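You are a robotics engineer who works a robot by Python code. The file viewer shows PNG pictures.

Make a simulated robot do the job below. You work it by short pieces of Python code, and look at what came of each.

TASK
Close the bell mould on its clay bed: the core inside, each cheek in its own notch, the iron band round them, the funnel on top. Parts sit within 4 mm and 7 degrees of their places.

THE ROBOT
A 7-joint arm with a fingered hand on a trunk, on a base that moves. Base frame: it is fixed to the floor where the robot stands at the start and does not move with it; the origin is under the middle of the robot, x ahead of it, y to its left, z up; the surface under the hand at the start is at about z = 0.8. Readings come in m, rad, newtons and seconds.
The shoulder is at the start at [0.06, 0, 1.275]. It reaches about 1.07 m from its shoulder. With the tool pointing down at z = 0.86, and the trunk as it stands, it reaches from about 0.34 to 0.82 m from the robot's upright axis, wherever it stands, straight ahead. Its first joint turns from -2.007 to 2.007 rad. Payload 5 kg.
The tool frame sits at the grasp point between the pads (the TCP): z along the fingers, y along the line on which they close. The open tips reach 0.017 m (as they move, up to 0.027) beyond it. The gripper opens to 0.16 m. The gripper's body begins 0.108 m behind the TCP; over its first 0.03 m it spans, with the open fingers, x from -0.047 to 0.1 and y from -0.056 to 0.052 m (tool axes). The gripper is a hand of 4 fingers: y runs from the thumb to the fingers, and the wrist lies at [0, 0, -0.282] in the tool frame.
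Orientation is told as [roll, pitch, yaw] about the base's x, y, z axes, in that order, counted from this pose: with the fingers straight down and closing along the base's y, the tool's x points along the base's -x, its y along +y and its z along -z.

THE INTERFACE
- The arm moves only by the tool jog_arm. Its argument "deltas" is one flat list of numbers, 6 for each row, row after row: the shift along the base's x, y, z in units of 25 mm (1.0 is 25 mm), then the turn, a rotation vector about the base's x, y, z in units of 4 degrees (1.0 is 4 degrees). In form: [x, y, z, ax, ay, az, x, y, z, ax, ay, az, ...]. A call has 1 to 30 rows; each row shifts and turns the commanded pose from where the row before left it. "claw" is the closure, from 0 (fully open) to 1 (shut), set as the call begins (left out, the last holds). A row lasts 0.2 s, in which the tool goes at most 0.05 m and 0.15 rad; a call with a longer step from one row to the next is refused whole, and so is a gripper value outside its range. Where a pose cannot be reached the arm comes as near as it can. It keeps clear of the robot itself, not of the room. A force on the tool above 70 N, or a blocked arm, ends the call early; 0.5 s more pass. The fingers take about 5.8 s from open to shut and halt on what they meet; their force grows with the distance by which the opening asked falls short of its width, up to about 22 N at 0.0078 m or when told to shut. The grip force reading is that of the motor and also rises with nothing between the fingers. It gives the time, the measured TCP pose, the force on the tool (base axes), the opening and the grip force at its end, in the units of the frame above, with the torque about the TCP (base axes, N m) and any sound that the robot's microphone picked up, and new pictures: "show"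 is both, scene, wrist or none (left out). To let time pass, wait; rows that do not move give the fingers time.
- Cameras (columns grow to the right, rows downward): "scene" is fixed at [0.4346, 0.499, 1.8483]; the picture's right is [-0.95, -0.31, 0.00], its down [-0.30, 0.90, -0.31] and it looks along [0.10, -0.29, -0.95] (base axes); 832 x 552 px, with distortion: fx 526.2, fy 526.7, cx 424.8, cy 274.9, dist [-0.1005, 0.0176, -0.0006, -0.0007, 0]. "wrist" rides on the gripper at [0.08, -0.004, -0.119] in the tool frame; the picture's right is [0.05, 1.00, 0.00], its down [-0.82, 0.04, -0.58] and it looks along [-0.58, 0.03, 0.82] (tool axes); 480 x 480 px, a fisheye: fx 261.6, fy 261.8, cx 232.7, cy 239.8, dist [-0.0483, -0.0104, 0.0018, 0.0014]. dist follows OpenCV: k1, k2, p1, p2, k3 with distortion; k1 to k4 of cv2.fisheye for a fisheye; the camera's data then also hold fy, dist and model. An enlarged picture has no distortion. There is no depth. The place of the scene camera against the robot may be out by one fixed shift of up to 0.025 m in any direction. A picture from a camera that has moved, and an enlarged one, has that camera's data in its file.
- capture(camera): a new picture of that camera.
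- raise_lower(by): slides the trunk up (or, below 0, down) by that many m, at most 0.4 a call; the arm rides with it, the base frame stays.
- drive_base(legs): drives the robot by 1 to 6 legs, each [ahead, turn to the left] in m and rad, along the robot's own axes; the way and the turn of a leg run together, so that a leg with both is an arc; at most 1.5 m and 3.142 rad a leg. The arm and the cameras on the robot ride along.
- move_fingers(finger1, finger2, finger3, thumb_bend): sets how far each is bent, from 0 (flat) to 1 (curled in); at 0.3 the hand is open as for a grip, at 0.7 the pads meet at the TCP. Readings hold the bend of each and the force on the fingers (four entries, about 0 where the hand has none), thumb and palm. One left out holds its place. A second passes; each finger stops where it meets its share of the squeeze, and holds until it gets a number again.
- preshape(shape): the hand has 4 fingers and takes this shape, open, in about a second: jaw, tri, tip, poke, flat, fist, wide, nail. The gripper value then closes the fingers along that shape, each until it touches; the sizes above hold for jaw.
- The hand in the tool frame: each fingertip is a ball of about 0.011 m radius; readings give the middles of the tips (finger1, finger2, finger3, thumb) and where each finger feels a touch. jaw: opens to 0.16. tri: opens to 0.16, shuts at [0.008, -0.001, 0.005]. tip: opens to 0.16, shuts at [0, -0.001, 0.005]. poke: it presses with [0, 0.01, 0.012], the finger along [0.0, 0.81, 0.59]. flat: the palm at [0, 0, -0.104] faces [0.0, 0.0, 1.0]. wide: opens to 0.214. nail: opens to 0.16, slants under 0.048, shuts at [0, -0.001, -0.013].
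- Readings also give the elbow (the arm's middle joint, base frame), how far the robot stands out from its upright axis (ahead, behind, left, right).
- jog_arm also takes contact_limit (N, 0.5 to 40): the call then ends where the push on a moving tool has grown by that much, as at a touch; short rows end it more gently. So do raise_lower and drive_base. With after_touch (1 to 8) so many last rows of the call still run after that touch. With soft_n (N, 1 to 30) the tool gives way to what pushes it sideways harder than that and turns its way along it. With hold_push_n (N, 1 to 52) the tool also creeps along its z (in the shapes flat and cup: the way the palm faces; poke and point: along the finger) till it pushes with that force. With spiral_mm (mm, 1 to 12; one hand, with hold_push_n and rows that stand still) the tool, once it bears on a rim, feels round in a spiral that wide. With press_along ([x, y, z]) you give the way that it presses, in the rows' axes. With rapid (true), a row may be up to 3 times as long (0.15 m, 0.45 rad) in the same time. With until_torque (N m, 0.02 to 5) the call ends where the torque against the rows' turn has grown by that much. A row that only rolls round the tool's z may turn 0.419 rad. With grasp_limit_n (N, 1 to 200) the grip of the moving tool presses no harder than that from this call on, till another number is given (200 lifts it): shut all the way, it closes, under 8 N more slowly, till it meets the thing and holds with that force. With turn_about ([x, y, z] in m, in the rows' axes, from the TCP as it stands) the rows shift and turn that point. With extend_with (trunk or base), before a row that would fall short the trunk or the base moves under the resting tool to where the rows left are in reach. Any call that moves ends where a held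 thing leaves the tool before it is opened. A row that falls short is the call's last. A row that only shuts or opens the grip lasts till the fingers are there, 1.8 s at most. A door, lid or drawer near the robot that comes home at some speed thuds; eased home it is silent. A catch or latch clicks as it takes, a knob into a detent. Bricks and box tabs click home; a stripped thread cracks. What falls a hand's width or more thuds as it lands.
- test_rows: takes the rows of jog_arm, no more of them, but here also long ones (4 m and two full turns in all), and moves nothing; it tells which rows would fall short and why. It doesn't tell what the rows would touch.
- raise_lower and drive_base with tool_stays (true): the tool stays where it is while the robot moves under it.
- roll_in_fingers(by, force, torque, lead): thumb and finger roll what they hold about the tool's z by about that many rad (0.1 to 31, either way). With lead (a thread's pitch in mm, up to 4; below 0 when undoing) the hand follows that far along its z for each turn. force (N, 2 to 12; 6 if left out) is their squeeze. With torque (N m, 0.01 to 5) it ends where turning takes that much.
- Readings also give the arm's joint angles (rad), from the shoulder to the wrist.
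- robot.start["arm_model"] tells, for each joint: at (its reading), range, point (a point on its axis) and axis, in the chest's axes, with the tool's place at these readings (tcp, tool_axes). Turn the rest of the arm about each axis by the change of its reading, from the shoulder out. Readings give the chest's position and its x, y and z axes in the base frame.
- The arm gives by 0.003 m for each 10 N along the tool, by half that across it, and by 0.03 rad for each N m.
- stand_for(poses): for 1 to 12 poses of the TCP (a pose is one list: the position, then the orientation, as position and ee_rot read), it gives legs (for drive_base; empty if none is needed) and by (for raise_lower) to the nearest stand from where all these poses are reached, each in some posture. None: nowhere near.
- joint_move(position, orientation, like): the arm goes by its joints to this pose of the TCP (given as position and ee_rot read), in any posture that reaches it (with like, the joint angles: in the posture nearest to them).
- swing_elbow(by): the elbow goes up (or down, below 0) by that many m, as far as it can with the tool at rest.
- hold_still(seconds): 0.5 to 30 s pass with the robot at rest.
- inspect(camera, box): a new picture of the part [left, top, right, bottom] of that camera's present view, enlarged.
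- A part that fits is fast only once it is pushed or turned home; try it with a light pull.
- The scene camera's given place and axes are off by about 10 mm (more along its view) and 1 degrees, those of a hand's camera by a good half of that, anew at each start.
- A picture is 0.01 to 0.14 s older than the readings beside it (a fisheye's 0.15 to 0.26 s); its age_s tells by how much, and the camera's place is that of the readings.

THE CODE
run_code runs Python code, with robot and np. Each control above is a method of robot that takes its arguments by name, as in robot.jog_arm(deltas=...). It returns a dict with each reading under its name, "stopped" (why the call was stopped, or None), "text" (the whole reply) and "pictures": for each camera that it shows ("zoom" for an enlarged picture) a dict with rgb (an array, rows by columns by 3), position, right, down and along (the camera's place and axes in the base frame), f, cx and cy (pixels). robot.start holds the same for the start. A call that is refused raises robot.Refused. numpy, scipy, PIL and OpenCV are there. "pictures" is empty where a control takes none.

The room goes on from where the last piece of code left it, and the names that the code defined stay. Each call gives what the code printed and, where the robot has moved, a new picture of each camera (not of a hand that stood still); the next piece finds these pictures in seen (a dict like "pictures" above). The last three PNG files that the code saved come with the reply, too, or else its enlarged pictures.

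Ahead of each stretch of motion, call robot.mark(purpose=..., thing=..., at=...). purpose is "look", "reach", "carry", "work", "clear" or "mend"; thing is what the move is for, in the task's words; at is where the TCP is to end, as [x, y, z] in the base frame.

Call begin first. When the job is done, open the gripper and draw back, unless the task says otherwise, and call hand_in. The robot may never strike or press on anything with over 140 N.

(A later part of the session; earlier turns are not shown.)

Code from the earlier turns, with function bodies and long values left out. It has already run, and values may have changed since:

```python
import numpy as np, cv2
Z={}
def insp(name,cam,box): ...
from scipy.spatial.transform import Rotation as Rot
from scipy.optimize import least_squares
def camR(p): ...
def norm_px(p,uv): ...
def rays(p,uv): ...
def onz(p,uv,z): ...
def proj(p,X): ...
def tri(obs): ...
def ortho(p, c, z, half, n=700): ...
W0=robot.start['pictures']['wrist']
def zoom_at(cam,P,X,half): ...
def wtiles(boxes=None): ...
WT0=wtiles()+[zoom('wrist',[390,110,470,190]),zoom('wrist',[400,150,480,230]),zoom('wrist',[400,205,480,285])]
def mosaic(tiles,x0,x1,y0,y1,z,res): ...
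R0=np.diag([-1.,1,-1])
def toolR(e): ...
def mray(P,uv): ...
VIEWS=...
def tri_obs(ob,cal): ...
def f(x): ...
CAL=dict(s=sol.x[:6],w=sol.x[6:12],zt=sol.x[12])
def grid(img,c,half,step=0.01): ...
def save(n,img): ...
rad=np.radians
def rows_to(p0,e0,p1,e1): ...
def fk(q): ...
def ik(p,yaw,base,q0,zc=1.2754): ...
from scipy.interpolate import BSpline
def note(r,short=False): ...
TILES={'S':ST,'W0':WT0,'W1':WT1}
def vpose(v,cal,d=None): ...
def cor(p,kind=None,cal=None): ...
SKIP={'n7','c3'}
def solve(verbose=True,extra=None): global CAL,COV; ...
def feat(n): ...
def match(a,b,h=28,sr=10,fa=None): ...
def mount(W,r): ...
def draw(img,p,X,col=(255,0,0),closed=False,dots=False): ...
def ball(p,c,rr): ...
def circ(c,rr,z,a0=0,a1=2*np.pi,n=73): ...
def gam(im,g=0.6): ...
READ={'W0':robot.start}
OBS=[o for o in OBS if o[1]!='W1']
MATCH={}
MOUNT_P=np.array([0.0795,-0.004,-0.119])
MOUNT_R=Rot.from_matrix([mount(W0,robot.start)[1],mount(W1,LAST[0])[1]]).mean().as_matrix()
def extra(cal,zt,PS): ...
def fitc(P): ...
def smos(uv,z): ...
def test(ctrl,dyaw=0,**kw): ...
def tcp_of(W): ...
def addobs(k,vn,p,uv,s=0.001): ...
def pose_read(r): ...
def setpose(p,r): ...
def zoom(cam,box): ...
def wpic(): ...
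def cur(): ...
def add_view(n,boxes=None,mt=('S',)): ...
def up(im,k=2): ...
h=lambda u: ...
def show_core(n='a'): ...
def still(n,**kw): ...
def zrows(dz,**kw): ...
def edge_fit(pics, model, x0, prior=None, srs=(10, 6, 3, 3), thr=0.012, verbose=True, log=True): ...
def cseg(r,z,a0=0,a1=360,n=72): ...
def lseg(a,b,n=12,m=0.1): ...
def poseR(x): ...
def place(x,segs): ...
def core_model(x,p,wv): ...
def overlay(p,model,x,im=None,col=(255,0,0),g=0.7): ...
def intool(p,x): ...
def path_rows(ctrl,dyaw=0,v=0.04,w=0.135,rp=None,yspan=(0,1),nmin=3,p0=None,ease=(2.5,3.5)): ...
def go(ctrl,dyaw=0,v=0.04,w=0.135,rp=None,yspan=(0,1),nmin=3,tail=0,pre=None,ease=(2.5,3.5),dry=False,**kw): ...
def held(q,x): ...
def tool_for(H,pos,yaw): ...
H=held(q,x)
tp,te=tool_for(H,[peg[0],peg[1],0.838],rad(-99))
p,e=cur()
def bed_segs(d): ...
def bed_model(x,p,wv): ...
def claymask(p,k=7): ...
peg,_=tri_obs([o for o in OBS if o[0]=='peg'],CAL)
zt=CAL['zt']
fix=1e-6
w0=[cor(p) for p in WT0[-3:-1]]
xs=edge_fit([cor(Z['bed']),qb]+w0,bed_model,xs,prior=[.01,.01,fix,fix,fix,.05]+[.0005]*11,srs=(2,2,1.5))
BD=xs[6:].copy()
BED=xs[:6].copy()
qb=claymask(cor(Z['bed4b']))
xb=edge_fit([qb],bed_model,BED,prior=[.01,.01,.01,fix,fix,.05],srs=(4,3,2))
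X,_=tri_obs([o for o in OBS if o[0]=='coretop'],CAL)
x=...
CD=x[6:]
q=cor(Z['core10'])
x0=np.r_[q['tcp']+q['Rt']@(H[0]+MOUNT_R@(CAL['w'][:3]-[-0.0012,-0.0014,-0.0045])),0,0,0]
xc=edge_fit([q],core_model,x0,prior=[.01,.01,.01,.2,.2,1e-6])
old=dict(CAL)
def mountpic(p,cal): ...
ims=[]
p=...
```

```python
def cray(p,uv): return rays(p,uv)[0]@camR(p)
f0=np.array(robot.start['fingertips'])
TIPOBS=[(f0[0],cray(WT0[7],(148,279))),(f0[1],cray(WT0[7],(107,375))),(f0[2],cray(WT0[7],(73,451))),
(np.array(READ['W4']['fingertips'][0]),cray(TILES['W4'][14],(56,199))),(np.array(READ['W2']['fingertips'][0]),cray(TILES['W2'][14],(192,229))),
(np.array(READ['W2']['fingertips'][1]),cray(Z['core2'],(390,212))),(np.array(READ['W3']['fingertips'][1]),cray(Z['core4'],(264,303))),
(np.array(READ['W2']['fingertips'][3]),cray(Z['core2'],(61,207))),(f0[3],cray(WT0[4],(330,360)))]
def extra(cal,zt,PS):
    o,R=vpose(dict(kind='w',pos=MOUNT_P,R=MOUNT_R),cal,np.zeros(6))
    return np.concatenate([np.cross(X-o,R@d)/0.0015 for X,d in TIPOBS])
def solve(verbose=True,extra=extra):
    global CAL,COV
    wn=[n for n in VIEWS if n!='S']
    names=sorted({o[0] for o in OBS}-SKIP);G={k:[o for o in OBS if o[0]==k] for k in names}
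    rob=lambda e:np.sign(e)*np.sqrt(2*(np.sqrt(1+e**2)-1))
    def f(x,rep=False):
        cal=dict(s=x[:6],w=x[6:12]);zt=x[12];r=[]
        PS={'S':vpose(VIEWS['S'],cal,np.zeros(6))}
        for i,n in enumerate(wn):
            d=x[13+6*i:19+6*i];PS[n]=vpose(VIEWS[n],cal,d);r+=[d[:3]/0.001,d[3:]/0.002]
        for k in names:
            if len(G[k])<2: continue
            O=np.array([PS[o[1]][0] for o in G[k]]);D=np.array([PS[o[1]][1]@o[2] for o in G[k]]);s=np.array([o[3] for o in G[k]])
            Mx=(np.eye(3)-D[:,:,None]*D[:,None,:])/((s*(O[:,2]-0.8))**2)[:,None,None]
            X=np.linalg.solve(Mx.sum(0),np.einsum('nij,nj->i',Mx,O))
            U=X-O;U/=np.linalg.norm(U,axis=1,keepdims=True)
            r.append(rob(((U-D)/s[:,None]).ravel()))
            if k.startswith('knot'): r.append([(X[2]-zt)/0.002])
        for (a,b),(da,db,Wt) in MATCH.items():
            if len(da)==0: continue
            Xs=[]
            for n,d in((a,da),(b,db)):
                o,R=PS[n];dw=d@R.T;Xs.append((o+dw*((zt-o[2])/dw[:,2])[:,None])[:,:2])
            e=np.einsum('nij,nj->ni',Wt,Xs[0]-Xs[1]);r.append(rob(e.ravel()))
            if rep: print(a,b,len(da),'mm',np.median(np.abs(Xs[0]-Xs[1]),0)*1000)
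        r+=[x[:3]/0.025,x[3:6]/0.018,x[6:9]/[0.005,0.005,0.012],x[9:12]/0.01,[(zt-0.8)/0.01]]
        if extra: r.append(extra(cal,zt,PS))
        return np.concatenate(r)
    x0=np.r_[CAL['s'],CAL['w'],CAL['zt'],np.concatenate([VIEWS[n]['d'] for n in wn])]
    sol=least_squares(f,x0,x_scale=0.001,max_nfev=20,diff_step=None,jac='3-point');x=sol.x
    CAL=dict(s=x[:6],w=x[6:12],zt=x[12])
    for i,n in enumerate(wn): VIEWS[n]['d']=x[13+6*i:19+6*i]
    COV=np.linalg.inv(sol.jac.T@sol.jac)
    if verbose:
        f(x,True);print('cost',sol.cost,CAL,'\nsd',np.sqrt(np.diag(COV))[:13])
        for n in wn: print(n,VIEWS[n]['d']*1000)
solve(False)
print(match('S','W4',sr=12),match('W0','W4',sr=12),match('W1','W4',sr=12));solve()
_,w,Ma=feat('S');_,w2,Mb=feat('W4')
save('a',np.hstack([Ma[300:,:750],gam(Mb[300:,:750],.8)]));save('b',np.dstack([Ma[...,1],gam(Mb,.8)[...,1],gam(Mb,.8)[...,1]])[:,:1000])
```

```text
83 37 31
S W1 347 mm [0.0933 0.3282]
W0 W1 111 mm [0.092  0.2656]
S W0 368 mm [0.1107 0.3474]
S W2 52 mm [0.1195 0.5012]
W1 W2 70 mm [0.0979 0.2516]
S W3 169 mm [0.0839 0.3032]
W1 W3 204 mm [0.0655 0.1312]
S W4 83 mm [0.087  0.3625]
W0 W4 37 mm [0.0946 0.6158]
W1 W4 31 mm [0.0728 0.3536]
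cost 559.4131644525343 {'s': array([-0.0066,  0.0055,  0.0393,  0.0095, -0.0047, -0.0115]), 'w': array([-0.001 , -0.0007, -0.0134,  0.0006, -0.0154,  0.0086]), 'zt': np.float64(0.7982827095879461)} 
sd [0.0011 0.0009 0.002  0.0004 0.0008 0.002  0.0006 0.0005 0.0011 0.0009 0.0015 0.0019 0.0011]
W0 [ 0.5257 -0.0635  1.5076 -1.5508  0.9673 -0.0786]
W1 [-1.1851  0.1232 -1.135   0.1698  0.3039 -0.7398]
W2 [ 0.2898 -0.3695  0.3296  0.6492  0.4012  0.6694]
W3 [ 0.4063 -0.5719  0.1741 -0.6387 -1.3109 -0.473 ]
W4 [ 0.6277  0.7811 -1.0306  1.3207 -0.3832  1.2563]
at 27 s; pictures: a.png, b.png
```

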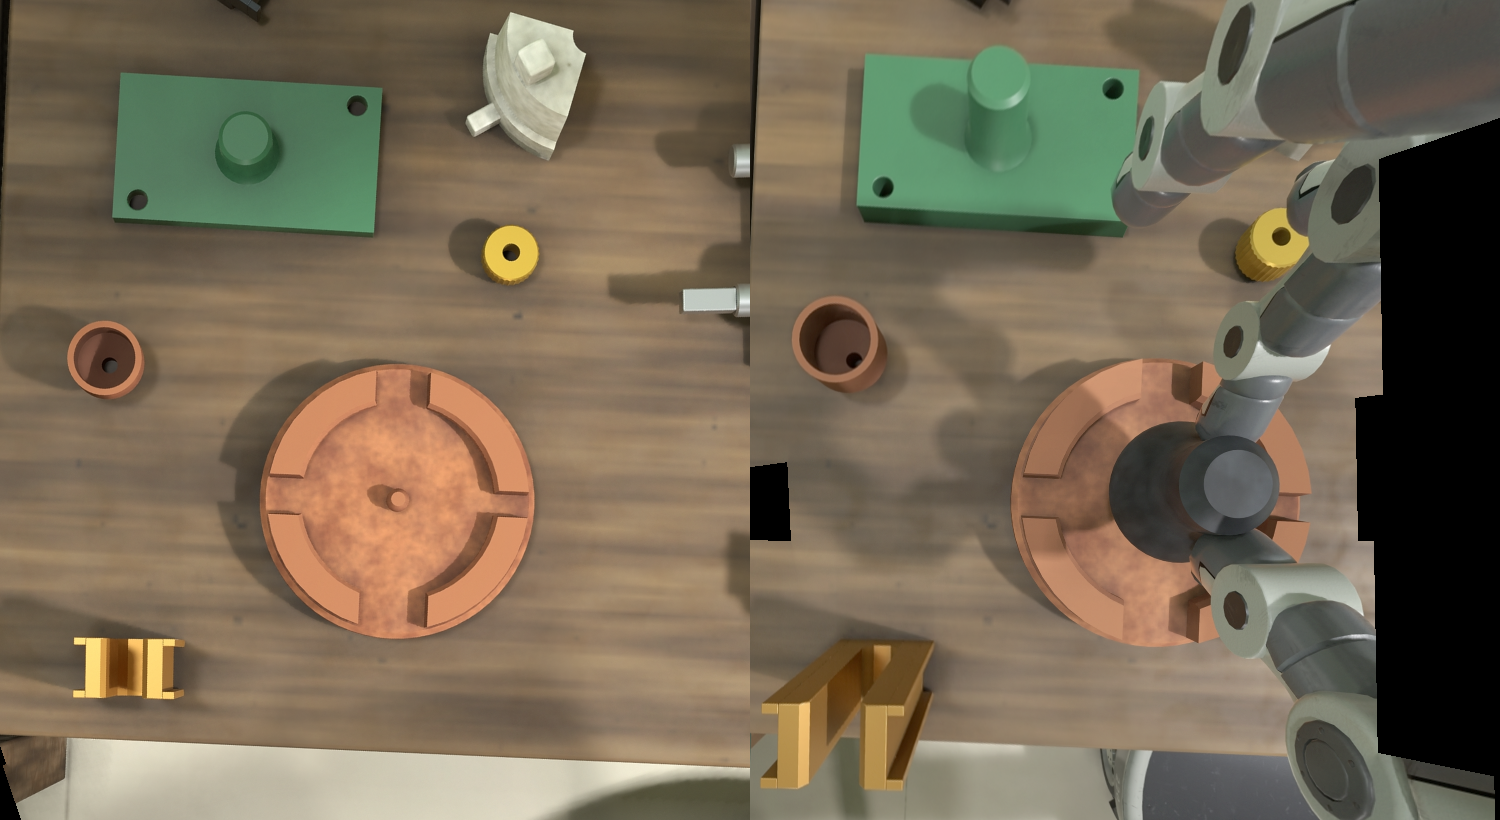

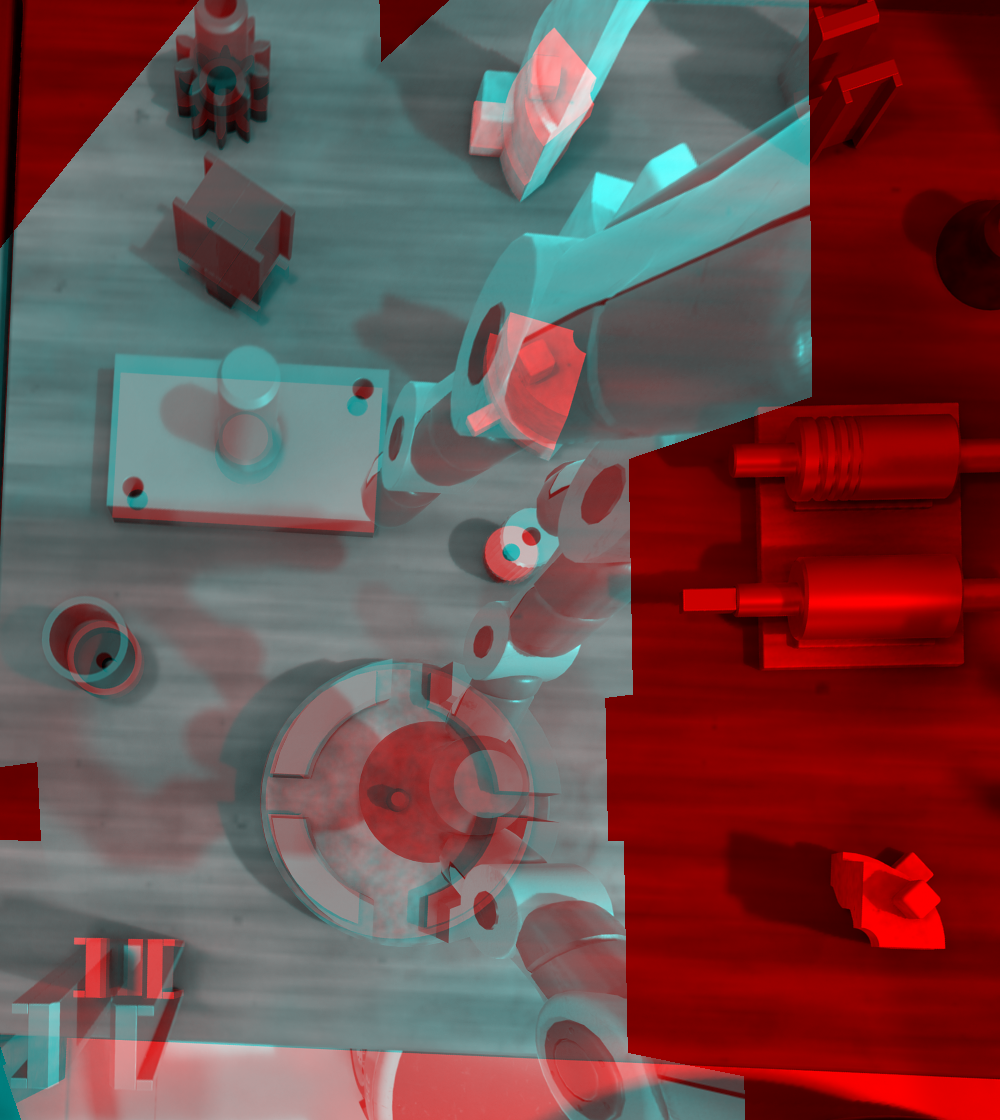

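```python
zt=CAL['zt'];peg,_=tri_obs([o for o in OBS if o[0]=='peg'],CAL);print(peg)
def bed_model(x,p,wv):
    P,D=place(x,bed_segs(x[6:] if len(x)>6 else BD)[1:]);return P,D,np.ones(len(P),bool)
qb=claymask(cor(Z['bed4b']));qs=cor(Z['bed']);w0=[cor(p) for p in WT0[-3:-1]]
x0=np.r_[peg[0]+.0007,peg[1]-.0003,zt,0,0,-0.044,BD];x0[10]=0.0245
xs=edge_fit([qs],bed_model,x0,prior=[.01,.01,fix,fix,fix,.05]+[fix,fix,.0005,.0005,fix]+[.0005]*5+[fix],srs=(3,2,1.5));print(xs)
xs=edge_fit([qs,qb],bed_model,xs,prior=[.01,.01,fix,fix,fix,.05]+[fix,fix,.0005,.0005,.003]+[.0005]*5+[fix],srs=(3,2,1.5));print(xs)
BD=xs[6:].copy();BED=xs[:6].copy()
xb=edge_fit([qb],bed_model,BED,prior=[.01,.01,.01,fix,fix,.05],srs=(3,2));print('bed here',xb)
print('bed tilt',edge_fit([qb],bed_model,BED,prior=[.01,.01,.01,.05,.05,.05],srs=(3,2)))
for hh in np.arange(0.008,0.02,0.001):
    A=[ortho(p,BED[:2]+[0.0,0.022],zt+hh,0.014,70)[...,0].astype(np.float32) for p in(qs,w0[1])];A=[a-cv2.GaussianBlur(a,(0,0),8) for a in A]
    print(round(hh,3),np.corrcoef(A[0].ravel(),A[1].ravel())[0,1].round(2),end='; ')
X,_=tri_obs([o for o in OBS if o[0]=='coretop'],CAL)
x=edge_fit([cor(Z['core']),cor(Z['core1']),cor(Z['core2'])],core_model,np.r_[X[0],X[1],zt,0,0,0,CD],prior=[.01,.01,1e-6,1e-6,1e-6,1e-6]+[.003]*6);print(x);CD=x[6:]
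q=cor(Z['core10'])
xc=edge_fit([q],core_model,xc+[0,0,.002,0,0,0],prior=[.01,.01,.01,.2,.2,1e-6]);print('core',xc,intool(q,xc))
save('a',np.hstack([up(overlay(qb,bed_model,xb),1.7),up(overlay(w0[1],bed_model,BED),1.7)]))
```

```text
[0.518  0.4524 0.8234]
edges [234] med px 0.09 inl 1.0
[ 0.5187  0.4522  0.7983  0.     -0.     -0.0443  0.0678  0.0131  0.0638  0.0494  0.0245  0.0133  0.0098  0.0168  0.0063  0.0035  0.0245]
edges [235, 177] med px 0.11 inl 0.99
[ 0.5186  0.4523  0.7983 -0.     -0.     -0.0444  0.0678  0.0131  0.0637  0.0493  0.0257  0.0133  0.0098  0.0168  0.0063  0.0036  0.0245]
edges [177] med px 0.1 inl 1.0
bed here [ 0.5186  0.4524  0.7984 -0.     -0.     -0.0445]
edges [177] med px 0.1 inl 1.0
bed tilt [ 0.5186  0.4524  0.7984 -0.0002  0.0001 -0.0445]
0.008 0.15; 0.009 0.13; 0.01 0.11; 0.011 0.1; 0.012 0.09; 0.013 0.07; 0.014 0.11; 0.015 0.25; 0.016 0.42; 0.017 0.35; 0.018 0.14; 0.019 0.01; edges [173, 177, 173] med px 0.35 inl 0.93
[ 0.7926  0.155   0.7983  0.      0.      0.      0.0273 -0.0004  0.0152  0.0355  0.0099  0.0406]
edges [179] med px 0.11 inl 0.99
core [ 0.5217  0.4562  0.8473 -0.0186  0.0053 -0.    ] [ 0.0041 -0.0008  0.0306]
at 27 s; pictures: a.png
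```

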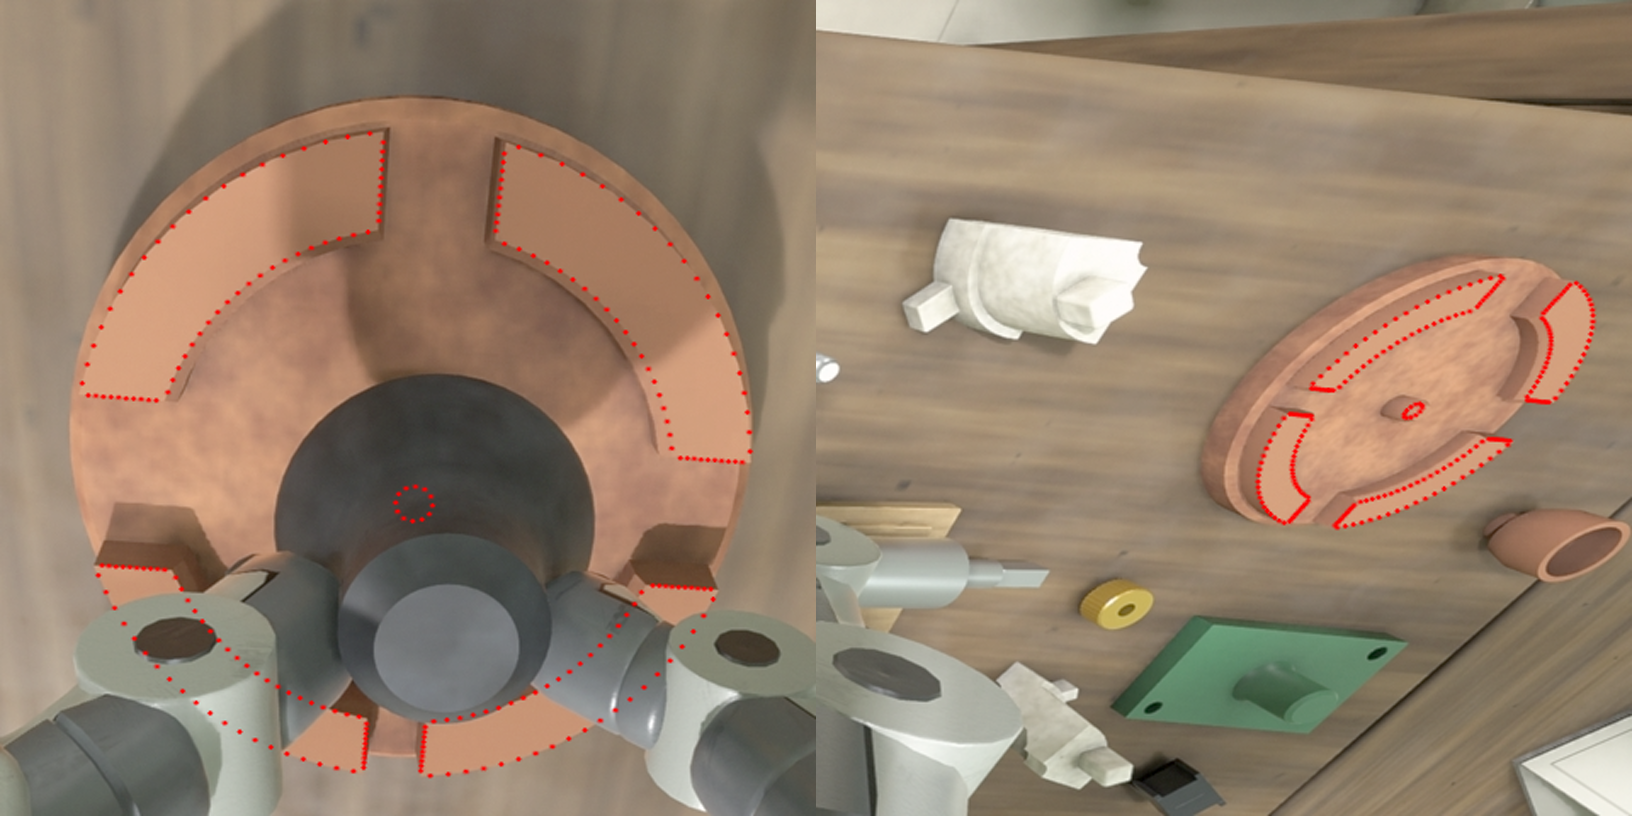

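```python
FLOOR=0.016
def fit_bed(box=None,x0=None):
    if box is None:
        uv=proj(cor(wpic()),circ(BED,0.068,zt+0.025));c=(uv.min(0)+uv.max(0))/2;h=(uv.max(0)-uv.min(0)).max()/2
        box=[c[0]-h,c[1]-h,c[0]+h,c[1]+h]
    qb=claymask(cor(zoom('wrist',box)))
    xb=edge_fit([qb],bed_model,BED if x0 is None else x0,prior=[.01,.01,.005,fix,fix,.02],srs=(9,5,3,2));print('bed here',xb)
    return qb,xb
def aim(q,x,pos,yaw):
    # tool pose that takes the held thing from x to upright at pos, yaw
    tp,te=tool_for(held(q,x),pos,yaw);dy=(te[2]-cur()[1][2]+np.pi)%(2*np.pi)-np.pi
    return tp,dy,te[:2]
def from_held(H):
    p,e=cur();Rt=toolR(e);R=Rt@H[1];zax=R[:,2];rv=np.cross([0,0,1],zax);rv*=np.arcsin(np.linalg.norm(rv))/max(np.linalg.norm(rv),1e-12)
    Rz=Rot.from_rotvec(rv).as_matrix().T@R
    return np.r_[p+Rt@H[0],rv[:2],np.arctan2(Rz[1,0],Rz[0,0])]
H=held(q,xc)
tp,dy,rp=aim(q,xc,[xb[0],xb[1],xb[2]+0.0275],0)
r=go([(tp[0],tp[1],tp[2]+0.01),tp],dy,rp=rp,v=0.008,tail=2)
qb,xb=fit_bed()
q=cor(zoom('wrist',[160,160,320,320]));xc=edge_fit([q],core_model,from_held(H),prior=[.01,.01,.01,.2,.2,1e-6]);print('core',xc,xc[:3]-xb[:3])
save('a',np.hstack([up(overlay(qb,bed_model,xb),1.5),up(overlay(q,core_model,xc),1.5)]))
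```

```text
stop: None | pos [0.5173, 0.4451, 0.8574] rot [0.03, 0.089, -1.575] F [-0.3, -0.3, -2.6] M [-0.03, -0.05, 0.03] open 0.0248 gf 12.3
   ff [0.0, 9.3, 0.0, 0.1, 9.2, 0.1] tips [[0.0298, 0.0945, 0.0043], [0.0, 0.0215, 0.006], [-0.03, 0.0939, 0.0053], [0.0007, -0.025, 0.004]] q [-0.92, 1.061, -0.241, 1.478, 0.298, 0.67, 0.25] chest [-0.0001, -0.0001, 1.2763]
edges [187] med px 0.09 inl 0.98
bed here [ 0.5175  0.453   0.798   0.     -0.     -0.044 ]
edges [180] med px 0.16 inl 0.99
core [ 0.5169  0.4517  0.8262 -0.0051  0.0019 -0.0083] [-0.0006 -0.0013  0.0282]
at 28 s; pictures: scene, wrist, a.png
```

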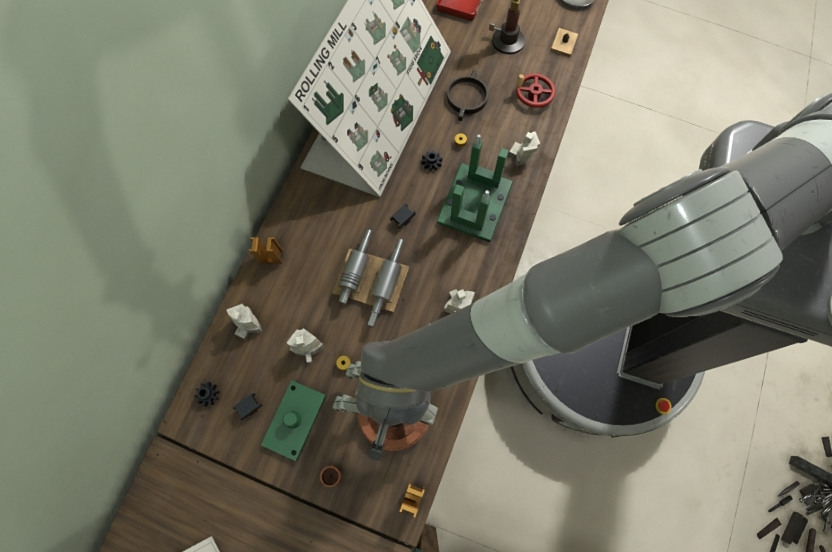

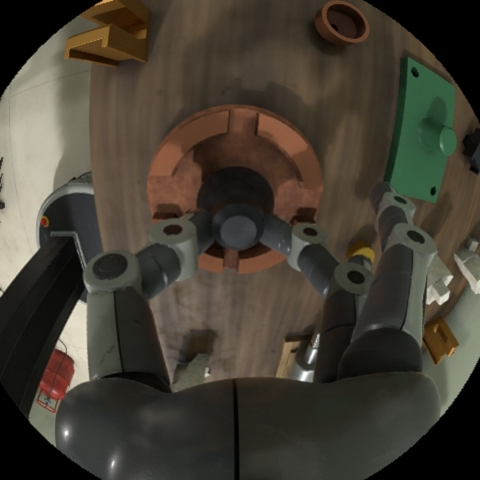

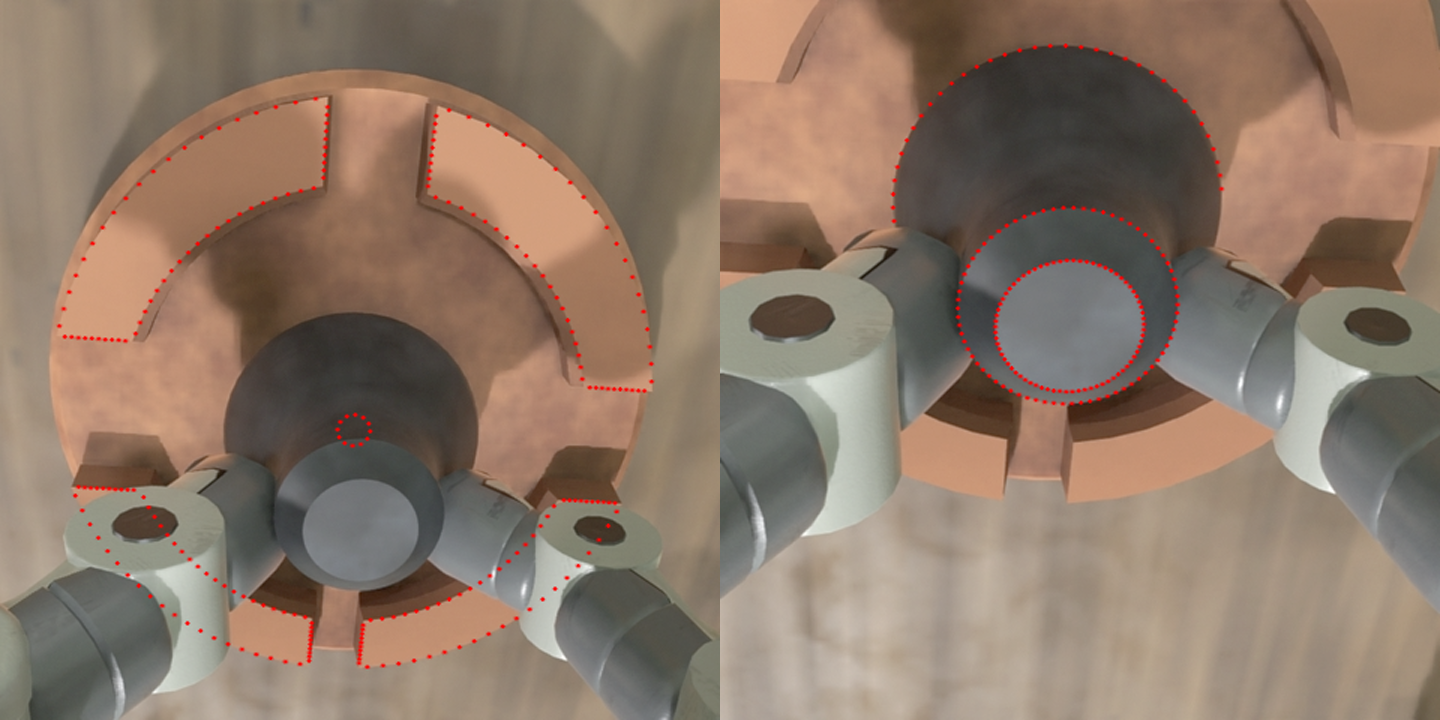

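```python
def steps(D,**kw): return note(robot.jog_arm(deltas=[float(x) for d in D for x in list(np.array(d)/0.025)+[0,0,0]],**kw))
r=steps([(0.0006,0.0013,-0.002)]+[(0,0,-0.003)]*3+[(0,0,-0.0015)]*2+[(0,0,0)]*2,contact_limit=5)
print(r.get('mean force'))
qb,xb=fit_bed()
q=cor(zoom('wrist',[160,160,320,320]));xc=edge_fit([q],core_model,from_held(H),prior=[.01,.01,.01,.2,.2,1e-6]);print('core',xc,xc[:3]-xb[:3])
save('a',np.hstack([up(overlay(qb,bed_model,xb),1.5),up(overlay(q,core_model,xc),1.5)]))
```

```text
stop: stopped in row 7: the force on the tool changed by as much as was asked; the commanded pose now lies on the row's line, as far along as the tool got | pos [0.5197, 0.4462, 0.8459] rot [0.037, 0.091, -1.576] F [-1.6, -1.7, -1.4] M [0.0, -0.01, 0.01] open 0.0251 gf 12.2
   ff [0.1, 9.9, 0.0, 0.0, 11.1, 0.0] tips [[0.0298, 0.0945, 0.0043], [0.0, 0.0215, 0.006], [-0.03, 0.0939, 0.0053], [0.0007, -0.025, 0.004]] q [-0.916, 1.086, -0.236, 1.466, 0.307, 0.648, 0.255] chest [-0.0003, -0.0003, 1.2763]
None
edges [174] med px 0.1 inl 0.98
bed here [ 0.5186  0.4526  0.7983  0.     -0.     -0.0463]
edges [179] med px 0.11 inl 1.0
core [ 0.5191  0.453   0.8145 -0.0018 -0.0008 -0.0099] [0.0005 0.0004 0.0162]
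at 30 s; pictures: scene, wrist, a.png
```

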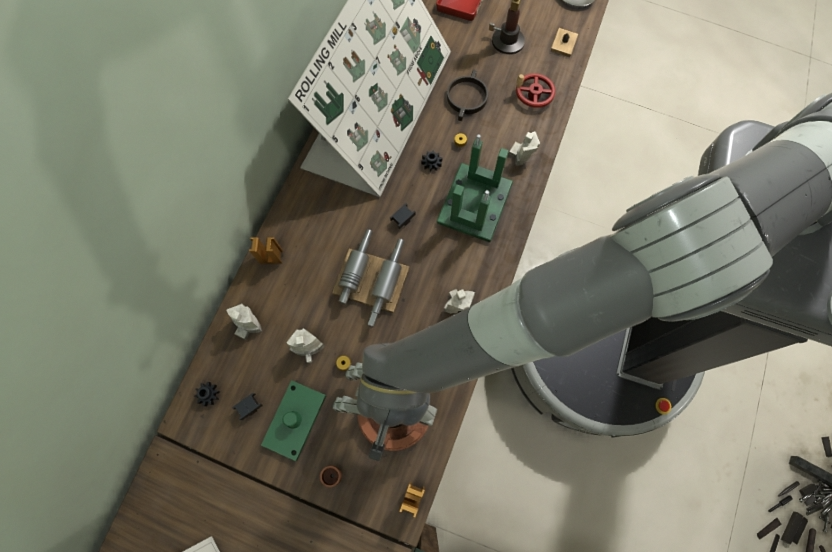

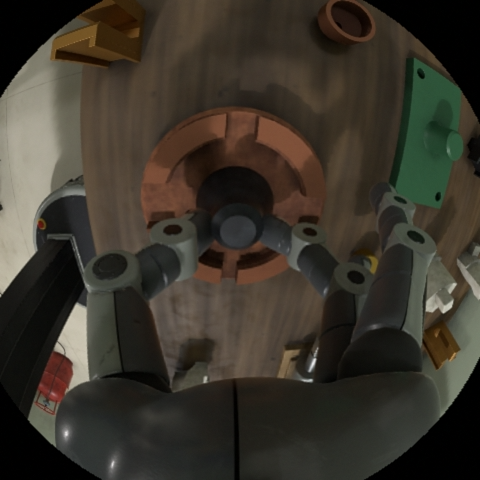

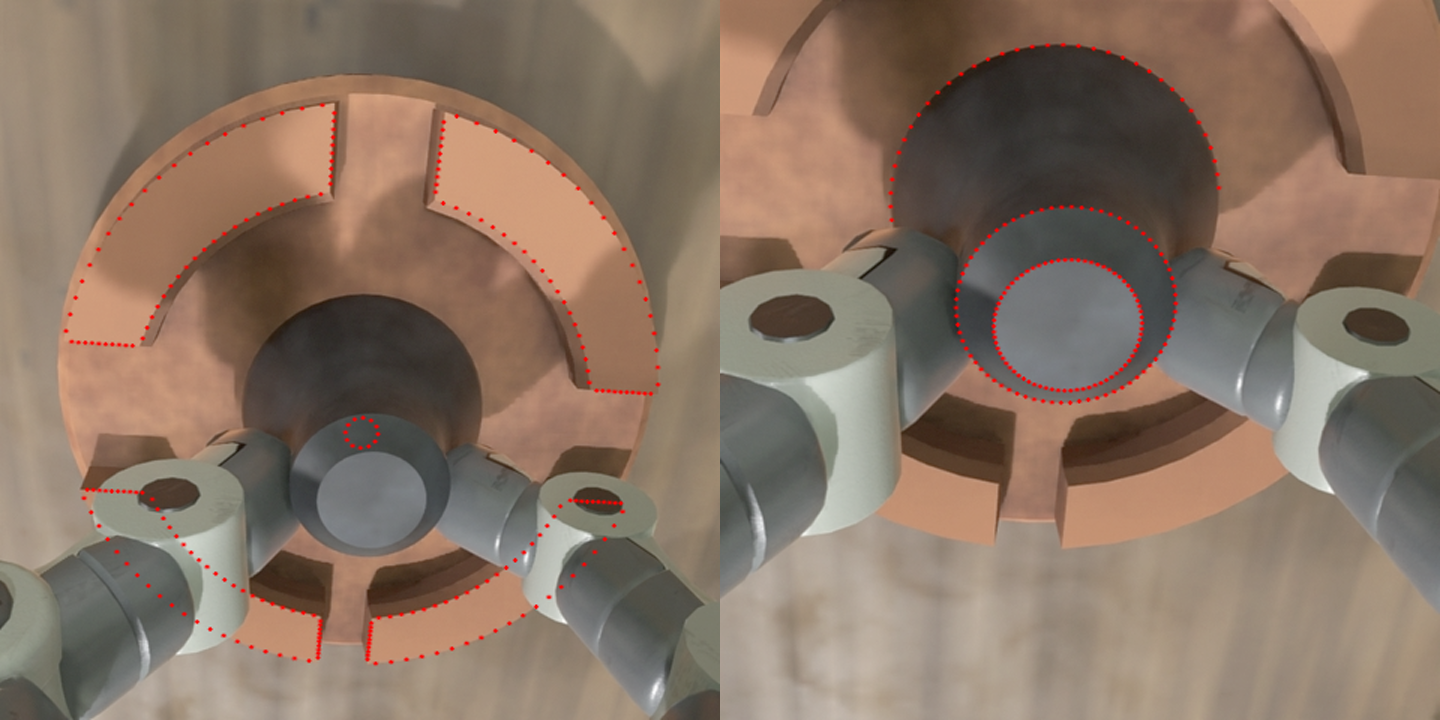

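```python
# dims: half angle, top z, top r, hole r, shoulder z, shoulder inner r, lower r, knob centre, knob half, knob top, tab end, tab top
KD=np.array([rad(44.5),0.060,0.040,0.009,0.022,0.0423,0.0463,0.0325,0.007,0.078,0.062,0.009])
CAV=np.array([(30.5,0),(30.3,4),(21.7,16),(18.7,24),(18.2,38),(12.5,44.6),(9,46.4),(9,60)])/1000
def ch_inside(P,d,tw,m=0.0004):
    ha,zt_,rt,rh,zs,rs,rl,kc,kh,kz,te,tz=d
    x,y,z=P[...,0],P[...,1],P[...,2];r=np.hypot(x,y)
    ro=np.where(z<zs-m,rl,rs+(rt-rs)*(z-zs)/(zt_-zs));ri=np.interp(z,CAV[:,1],CAV[:,0])
    body=(z>m)&(z<zt_-m)&(r<ro-m)&(r>ri+m)&(x*np.sin(ha)-np.abs(y)*np.cos(ha)>m)
    knob=(np.abs(x-kc)<kh-m)&(np.abs(y)<kh-m)&(z>zt_-0.002)&(z<kz-m)
    tab=(x>0.04)&(x<te-m)&(np.abs(y)<tw-m)&(z>m)&(z<tz-m)
    return body|knob|tab
def ch_segs(d,tw):
    ha,zt_,rt,rh,zs,rs,rl,kc,kh,kz,te,tz=d;A=np.degrees(ha)-2;c=0.0003
    S=[cseg(rt,zt_,-A,A,30),cseg(rh,zt_,-A+4,A-4,8),cseg(rl,zs,-A,A,30),cseg(rl,0,-A,A,24)]
    for sg in(-1,1):
        f=lambda r,z:(r*np.cos(ha),sg*r*np.sin(ha),z)
        S+=[lseg(f(rh,zt_),f(rt,zt_),18),lseg(f(rt,zt_),f(rs,zs),14),lseg(f(rl,zs),f(rl,0),10),lseg(f(rl,0),f(0.0305,0),6),lseg(f(rs,zs),f(rl,zs),2,.3),lseg(f(rh,zt_),f(rh,0.0464),4)]
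        S+=[lseg((kc-kh,sg*(kh-c),kz-c),(kc+kh,sg*(kh-c),kz-c),6,.2),lseg((kc+sg*(kh-c),-kh,kz-c),(kc+sg*(kh-c),kh,kz-c),6,.2)]
        S+=[lseg((0.047,sg*(tw-c),tz-c),(te,sg*(tw-c),tz-c),8,.15),lseg((0.047,sg*(tw-c),c),(te,sg*(tw-c),c),5,.15)]
    S+=[lseg((te-c,-tw,tz-c),(te-c,tw,tz-c),8,.2),lseg((te-c,-tw,c),(te-c,tw,c),5,.2)]
    return S
def ch_model(tw):
    def m(x,p,wv):
        d,t=(x[7:],x[6]) if len(x)>7 else (KD,x[6] if len(x)>6 else tw)
        S=ch_segs(d,t);P,D=place(x,S);vis=None
        if wv:
            L=np.vstack([s[0] for s in S]);c=poseR(x).T@(p['position']-x[:3]);u=c-L;u/=np.linalg.norm(u,axis=1,keepdims=True)
            vis=~ch_inside(L[:,None]+u[:,None]*np.arange(0.0005,0.11,0.0007)[None,:,None],d,t,0.00035).any(1)
        return P,D,vis
    return m
TW={1:0.0113,2:0.0042,3:0.0077,4:0.0148}
g=np.stack(np.meshgrid(np.arange(0,0.065,0.0005),np.arange(-0.035,0.035,0.0005),np.arange(0.00025,0.08,0.0005),indexing='ij'),-1)
for k in TW:
    i=ch_inside(g,KD,TW[k],0);print(k,'vol',i.sum()*0.05**3,'com',g[i].mean(0))
def init_from(p,a,b,hole):
    A,B,Hh=onz(cor(p),[a,b,hole],zt+0.06);m=(A+B)/2;u=np.cross(B-A,[0,0,1]);u/=np.linalg.norm(u)
    if u@(m-Hh)<0:u=-u
    o=m-u*0.04*np.cos(KD[0]);return np.r_[o[:2],zt,0,0,np.arctan2(u[1],u[0])]
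CH={1:init_from(Z['ch12'],(121,151),(277,220),(236,130)),2:init_from(Z['ch2s'],(238,267),(527,218),(372,144)),3:init_from(Z['ch3'],(313,289),(540,187),(465,315)),4:init_from(Z['ch4'],(500,141),(402,305),(522,258))}
def best_tile(n,X):
    b=None
    for p in TILES[n]:
        q=cor(p);uv=proj(q,X)[0];d=np.abs(uv-240).max() if (X-q['position'])@q['along']>0 else 1e9
        if b is None or d<b[0]: b=(d,q)
    return b[1]
pics={1:[cor(Z['ch12']),best_tile('W4',CH[1][:3]+[0,.03,.03])],2:[cor(Z['ch2s']),cor(Z['ch12']),cor(Z['ch2w']),best_tile('W1',CH[2][:3]+[0,.03,.03])],3:[cor(Z['ch3']),cor(WT0[7])],4:[cor(Z['ch4']),cor(Z['wch4'])]}
ims=[];DD=[]
for k in CH:
    x=edge_fit(pics[k][:1],ch_model(TW[k]),CH[k],prior=[.005,.005,fix,fix,fix,.1],srs=(5,3))
    x=edge_fit(pics[k],ch_model(TW[k]),np.r_[x,TW[k],KD],prior=[.005,.005,.001,fix,fix,.1,.001,.01]+[.001]*11,srs=(5,3,2));print(k,x);CH[k]=x[:6];DD.append(x[7:]);TW[k]=x[6]
    row=[]
    for p in (pics[k][0],pics[k][-1]):
        im=overlay(p,ch_model(TW[k]),x,g=1.3);c=proj(p,x[:3]+poseR(x)@[0.033,0,0.035])[0];row.append(cv2.getRectSubPix(im,(400,400),tuple(c)))
    ims.append(np.vstack(row))
save('a',np.hstack(ims))
```

```text
1 vol 75.90400000000002 com [ 0.0304 -0.      0.0313]
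2 vol 73.87000000000002 com [ 0.0298 -0.      0.032 ]
3 vol 74.86900000000001 com [ 0.0301 -0.      0.0316]
4 vol 76.99750000000002 com [ 0.0308 -0.      0.0309]
edges [197] med px 0.27 inl 0.78
edges [206, 165] med px 0.17 inl 0.97
1 [ 0.8486  0.3548  0.7986  0.     -0.      1.483   0.0118  0.7838  0.0595  0.0397  0.0087  0.0215  0.0422  0.0461  0.0315  0.007   0.0768  0.061
  0.0112]
edges [217] med px 0.27 inl 0.85
edges [225, 232, 155, 139] med px 0.2 inl 0.95
2 [ 0.734   0.3627  0.7985 -0.      0.      2.0712  0.0048  0.7839  0.0597  0.0397  0.0087  0.0218  0.0423  0.0461  0.0316  0.0072  0.0773  0.0627
  0.011 ]
edges [183] med px 0.45 inl 0.77
edges [172, 209] med px 0.23 inl 0.88
3 [ 0.4468  0.2363  0.7985  0.     -0.     -0.8195  0.0082  0.7823  0.0598  0.0398  0.0087  0.0217  0.0424  0.0463  0.0318  0.0071  0.0779  0.061
  0.0114]
edges [159] med px 0.27 inl 0.82
edges [173, 176] med px 0.2 inl 0.94
4 [ 0.4051 -0.1522  0.7986  0.     -0.     -0.2036  0.0151  0.7826  0.0595  0.0398  0.0088  0.0218  0.0422  0.0462  0.0317  0.007   0.0783  0.0608
  0.0116]
at 30 s; pictures: a.png
```

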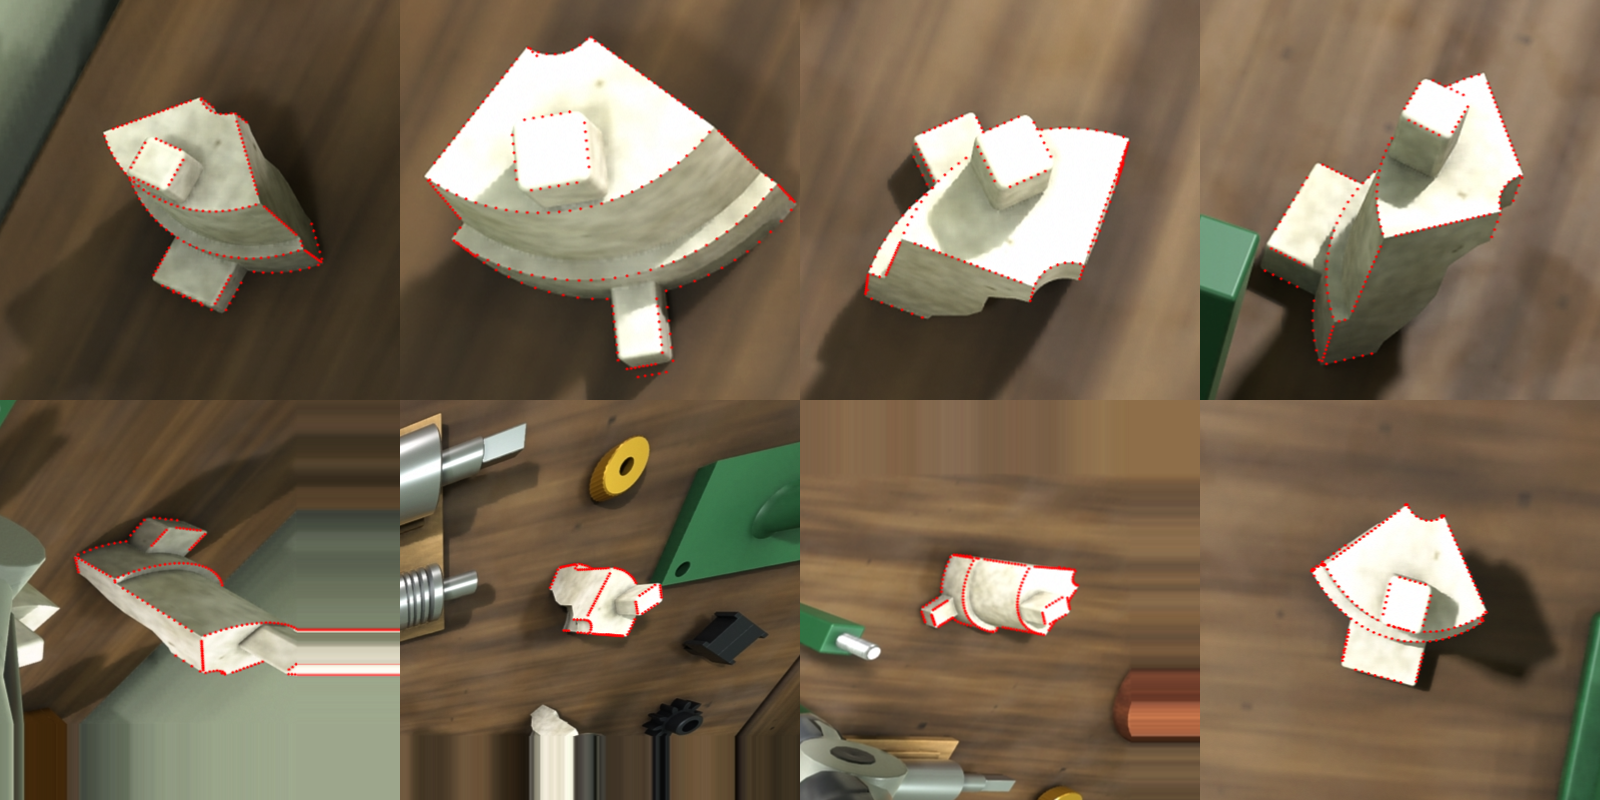

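```python
KD=np.array([0.784,0.0597,0.0397,0.0087,0.0218,0.0423,0.0462,0.0317,0.0071,0.0777,0.061,0.0114]);TW={1:0.0116,2:0.0046,3:0.0081,4:0.0151}
def P3(k): return tri_obs([o for o in OBS if o[0]==k],CAL)[0]
for k in('post','pin1','pin2','wheel','funtop','lug1','lug2'): print(k,P3(k))
zp=P3('post')[2];print([smos(u,zp) for u in((1268,703),(1268,728),(1238,727),(1239,702))])
m=mountpic(W0,CAL)
for nm,uv,xx in(('thumb hub1',(109,265),0.014),('thumb hub1 outer',(83,268),0.014),('thumb hub2',(173,231),0.013),('thumb base outer',(85,378),0.012),('f2 hub',(310,231),0.012),('f2 hub2',(352,276),0.012),('f2 hub2 out',(368,280),0.012)):
    d=rays(m,uv)[0];print(nm,m['position']+d*(xx-m['position'][0])/d[0])
def grasp_pose(x):
    yaw=x[5]-np.pi
    return x[:3]+poseR(x)@[0.0310,0,0.0775]+toolR([0,0,yaw])@[0,0.0015,0],yaw
gp,gy=grasp_pose(CH[4]);print(gp,np.degrees(gy))
for u in((1268,703),(1268,728),(1238,727)): print('post in tool',toolR([0,0,gy]).T@(smos(u,zp)-gp))
p,e=cur()
go([(p[0],p[1],0.97),(0.46,0.1,1.04),(gp[0],gp[1],1.03),gp+[0,0,0.03]],gy-e[2],rp=(0,0),yspan=(0.1,0.85),v=0.046,dry=True)
```

```text
post [ 0.4809 -0.0721  0.9344]
pin1 [0.4789 0.043  0.9624]
pin2 [ 0.5269 -0.0653  0.9629]
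wheel [ 0.4529 -0.3213  0.8262]
funtop [0.5857 0.5943 0.8344]
lug1 [ 0.6058 -0.3331  0.8152]
lug2 [ 0.5987 -0.1989  0.8149]
[array([ 0.4812, -0.0722,  0.9344]), array([ 0.4665, -0.0723,  0.9344]), array([ 0.4669, -0.0546,  0.9344]), array([ 0.4816, -0.055 ,  0.9344])]
thumb hub1 [ 0.014  -0.0596 -0.0484]
thumb hub1 outer [ 0.014  -0.0728 -0.052 ]
thumb hub2 [ 0.013  -0.0348 -0.0177]
thumb base outer [ 0.012  -0.0513 -0.1036]
f2 hub [ 0.012   0.0396 -0.0113]
f2 hub2 [ 0.012   0.0524 -0.0483]
f2 hub2 out [ 0.012   0.0604 -0.0513]
[ 0.4351 -0.1599  0.8761] -191.66370599468868
post in tool [ 0.0274 -0.0952 -0.0584]
post in tool [ 0.0131 -0.0921 -0.0584]
post in tool [ 0.0098 -0.1095 -0.0584]
20 [[   0.52     0.445    0.864  -90.298]
 [   0.518    0.437    0.898  -90.298]
 [   0.514    0.415    0.936  -93.704]
 [   0.509    0.383    0.963 -101.169]
 [   0.502    0.345    0.983 -108.635]
 [   0.495    0.305    0.997 -116.102]
 [   0.488    0.264    1.007 -123.57 ]
 [   0.481    0.222    1.015 -131.039]
 [   0.475    0.18     1.021 -138.509]
 [   0.468    0.138    1.027 -145.98 ]
 [   0.462    0.096    1.031 -153.452]
 [   0.457    0.053    1.034 -160.925]
 [   0.452    0.011    1.036 -168.4  ]
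 [   0.447   -0.032    1.035 -175.875]
 [   0.443   -0.074    1.029 -183.352]
 [   0.44    -0.113    1.012 -190.829]
 [   0.437   -0.143    0.98  -191.567]
 [   0.435   -0.156    0.944 -191.567]
 [   0.435   -0.16     0.919 -191.567]
 [   0.435   -0.16     0.906 -191.567]]
every row is in reach
fingertips at the last pose, as now bent (base frame): [[0.444, -0.258, 0.902], [0.43, -0.18, 0.9], [0.386, -0.245, 0.901], [0.439, -0.135, 0.902]]
at 30 s; pictures: scene, wrist
```

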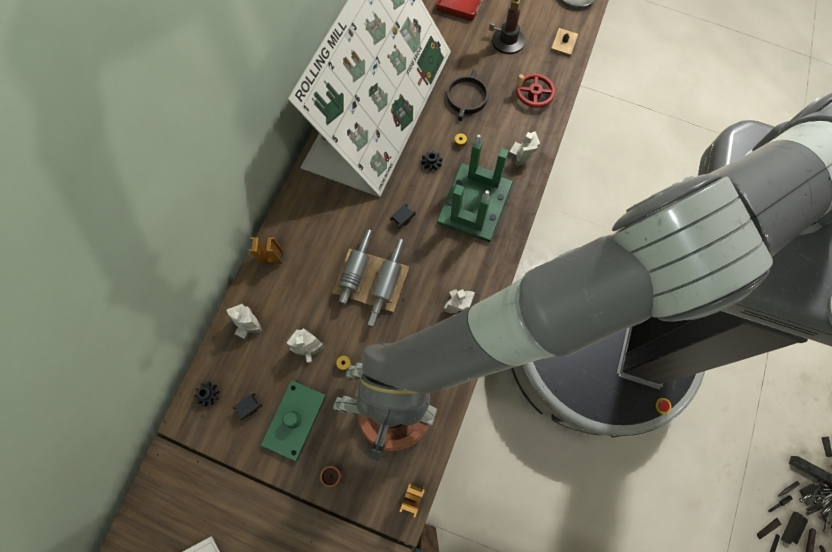

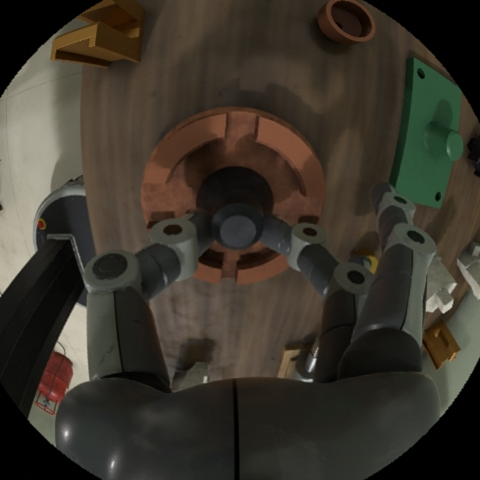

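```python
p,e=cur()
robot.mark(purpose='clear',thing='the core',at=p.tolist())
r=still(5,claw=0.74)
assert r['opening']>0.037
p,e=cur()
robot.mark(purpose='reach',thing='the cheek with the widest tab',at=gp.tolist())
r=go([(p[0],p[1],0.98),(0.46,0.1,1.04),(gp[0],gp[1],1.035),gp+[0,0,0.026]],gy-e[2],rp=(0,0),yspan=(0.1,0.83),v=0.044,ease=(3,5),tail=3)
W5=add_view('W5',mt=())
def fit_ch(k,x0,free=False,show='a',srs=(14,8,4,2.5)):
    W=cor(wpic());P,_,_=ch_model(TW[k])(np.array(x0),W,False);uv=proj(W,P);c=(uv.min(0)+uv.max(0))/2;h=(uv.max(0)-uv.min(0)).max()/2+16
    q=cor(zoom('wrist',[c[0]-h,c[1]-h,c[0]+h,c[1]+h]))
    x=edge_fit([q],ch_model(TW[k]),x0,prior=[.005,.005,.001,fix,fix,.03] if not free else [.004,.004,.002,.04,.04,.04],srs=srs[:2],verbose=False)
    x=edge_fit([q],ch_model(TW[k]),x,prior=[.005,.005,.003,fix,fix,.05] if not free else [.005,.005,.005,.1,.1,.1],srs=srs[2:])
    print('cheek',k,x,'knob in tool',q['Rt'].T@(x[:3]+poseR(x)@[0.0317,0,0.0777]-q['tcp']))
    if show: save(show,up(overlay(q,ch_model(TW[k]),x,g=1.2),1.7))
    return q,x
print(CH[4]);q,x=fit_ch(4,CH[4])
save('b',gam(zoom('scene',[345,365,445,465])['rgb'],.8))
```

```text
stop: None | pos [0.5198, 0.4464, 0.8457] rot [0.037, 0.091, -1.576] F [-0.1, 0.5, -0.3] M [0.03, -0.01, -0.01] open 0.0419 gf 0.0
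   ff [0.0, 0.1, 0.1, 0.0, 0.0, 0.0] tips [[0.0301, 0.1216, -0.0117], [-0.0003, 0.0307, 0.0066], [-0.0304, 0.1241, -0.0153], [-0.0001, -0.0329, 0.0041]] q [-0.916, 1.086, -0.236, 1.466, 0.307, 0.648, 0.255] chest [-0.0003, -0.0002, 1.2763]
stop: None | pos [0.4322, -0.1598, 0.9009] rot [-0.002, -0.001, 2.942] F [0.6, -0.6, 0.2] M [-0.01, -0.02, 0.0] open 0.042 gf 0.0
   ff [0.0, 0.0, 0.0, 0.0, 0.0, 0.0] tips [[0.0301, 0.1216, -0.0117], [-0.0003, 0.0307, 0.0066], [-0.0304, 0.1241, -0.0153], [-0.0001, -0.0329, 0.0041]] q [-0.093, 0.763, -0.543, 2.224, 0.906, 0.497, 0.339] chest [-0.0005, 0.0001, 1.2743]
[ 0.4051 -0.1522  0.7986  0.     -0.     -0.2036]
edges [113] med px 0.62 inl 0.56
cheek 4 [ 0.4027 -0.1525  0.794   0.     -0.     -0.2188] knob in tool [ 0.0013 -0.0006  0.0292]
at 37 s; pictures: scene, wrist, a.png, b.png
```

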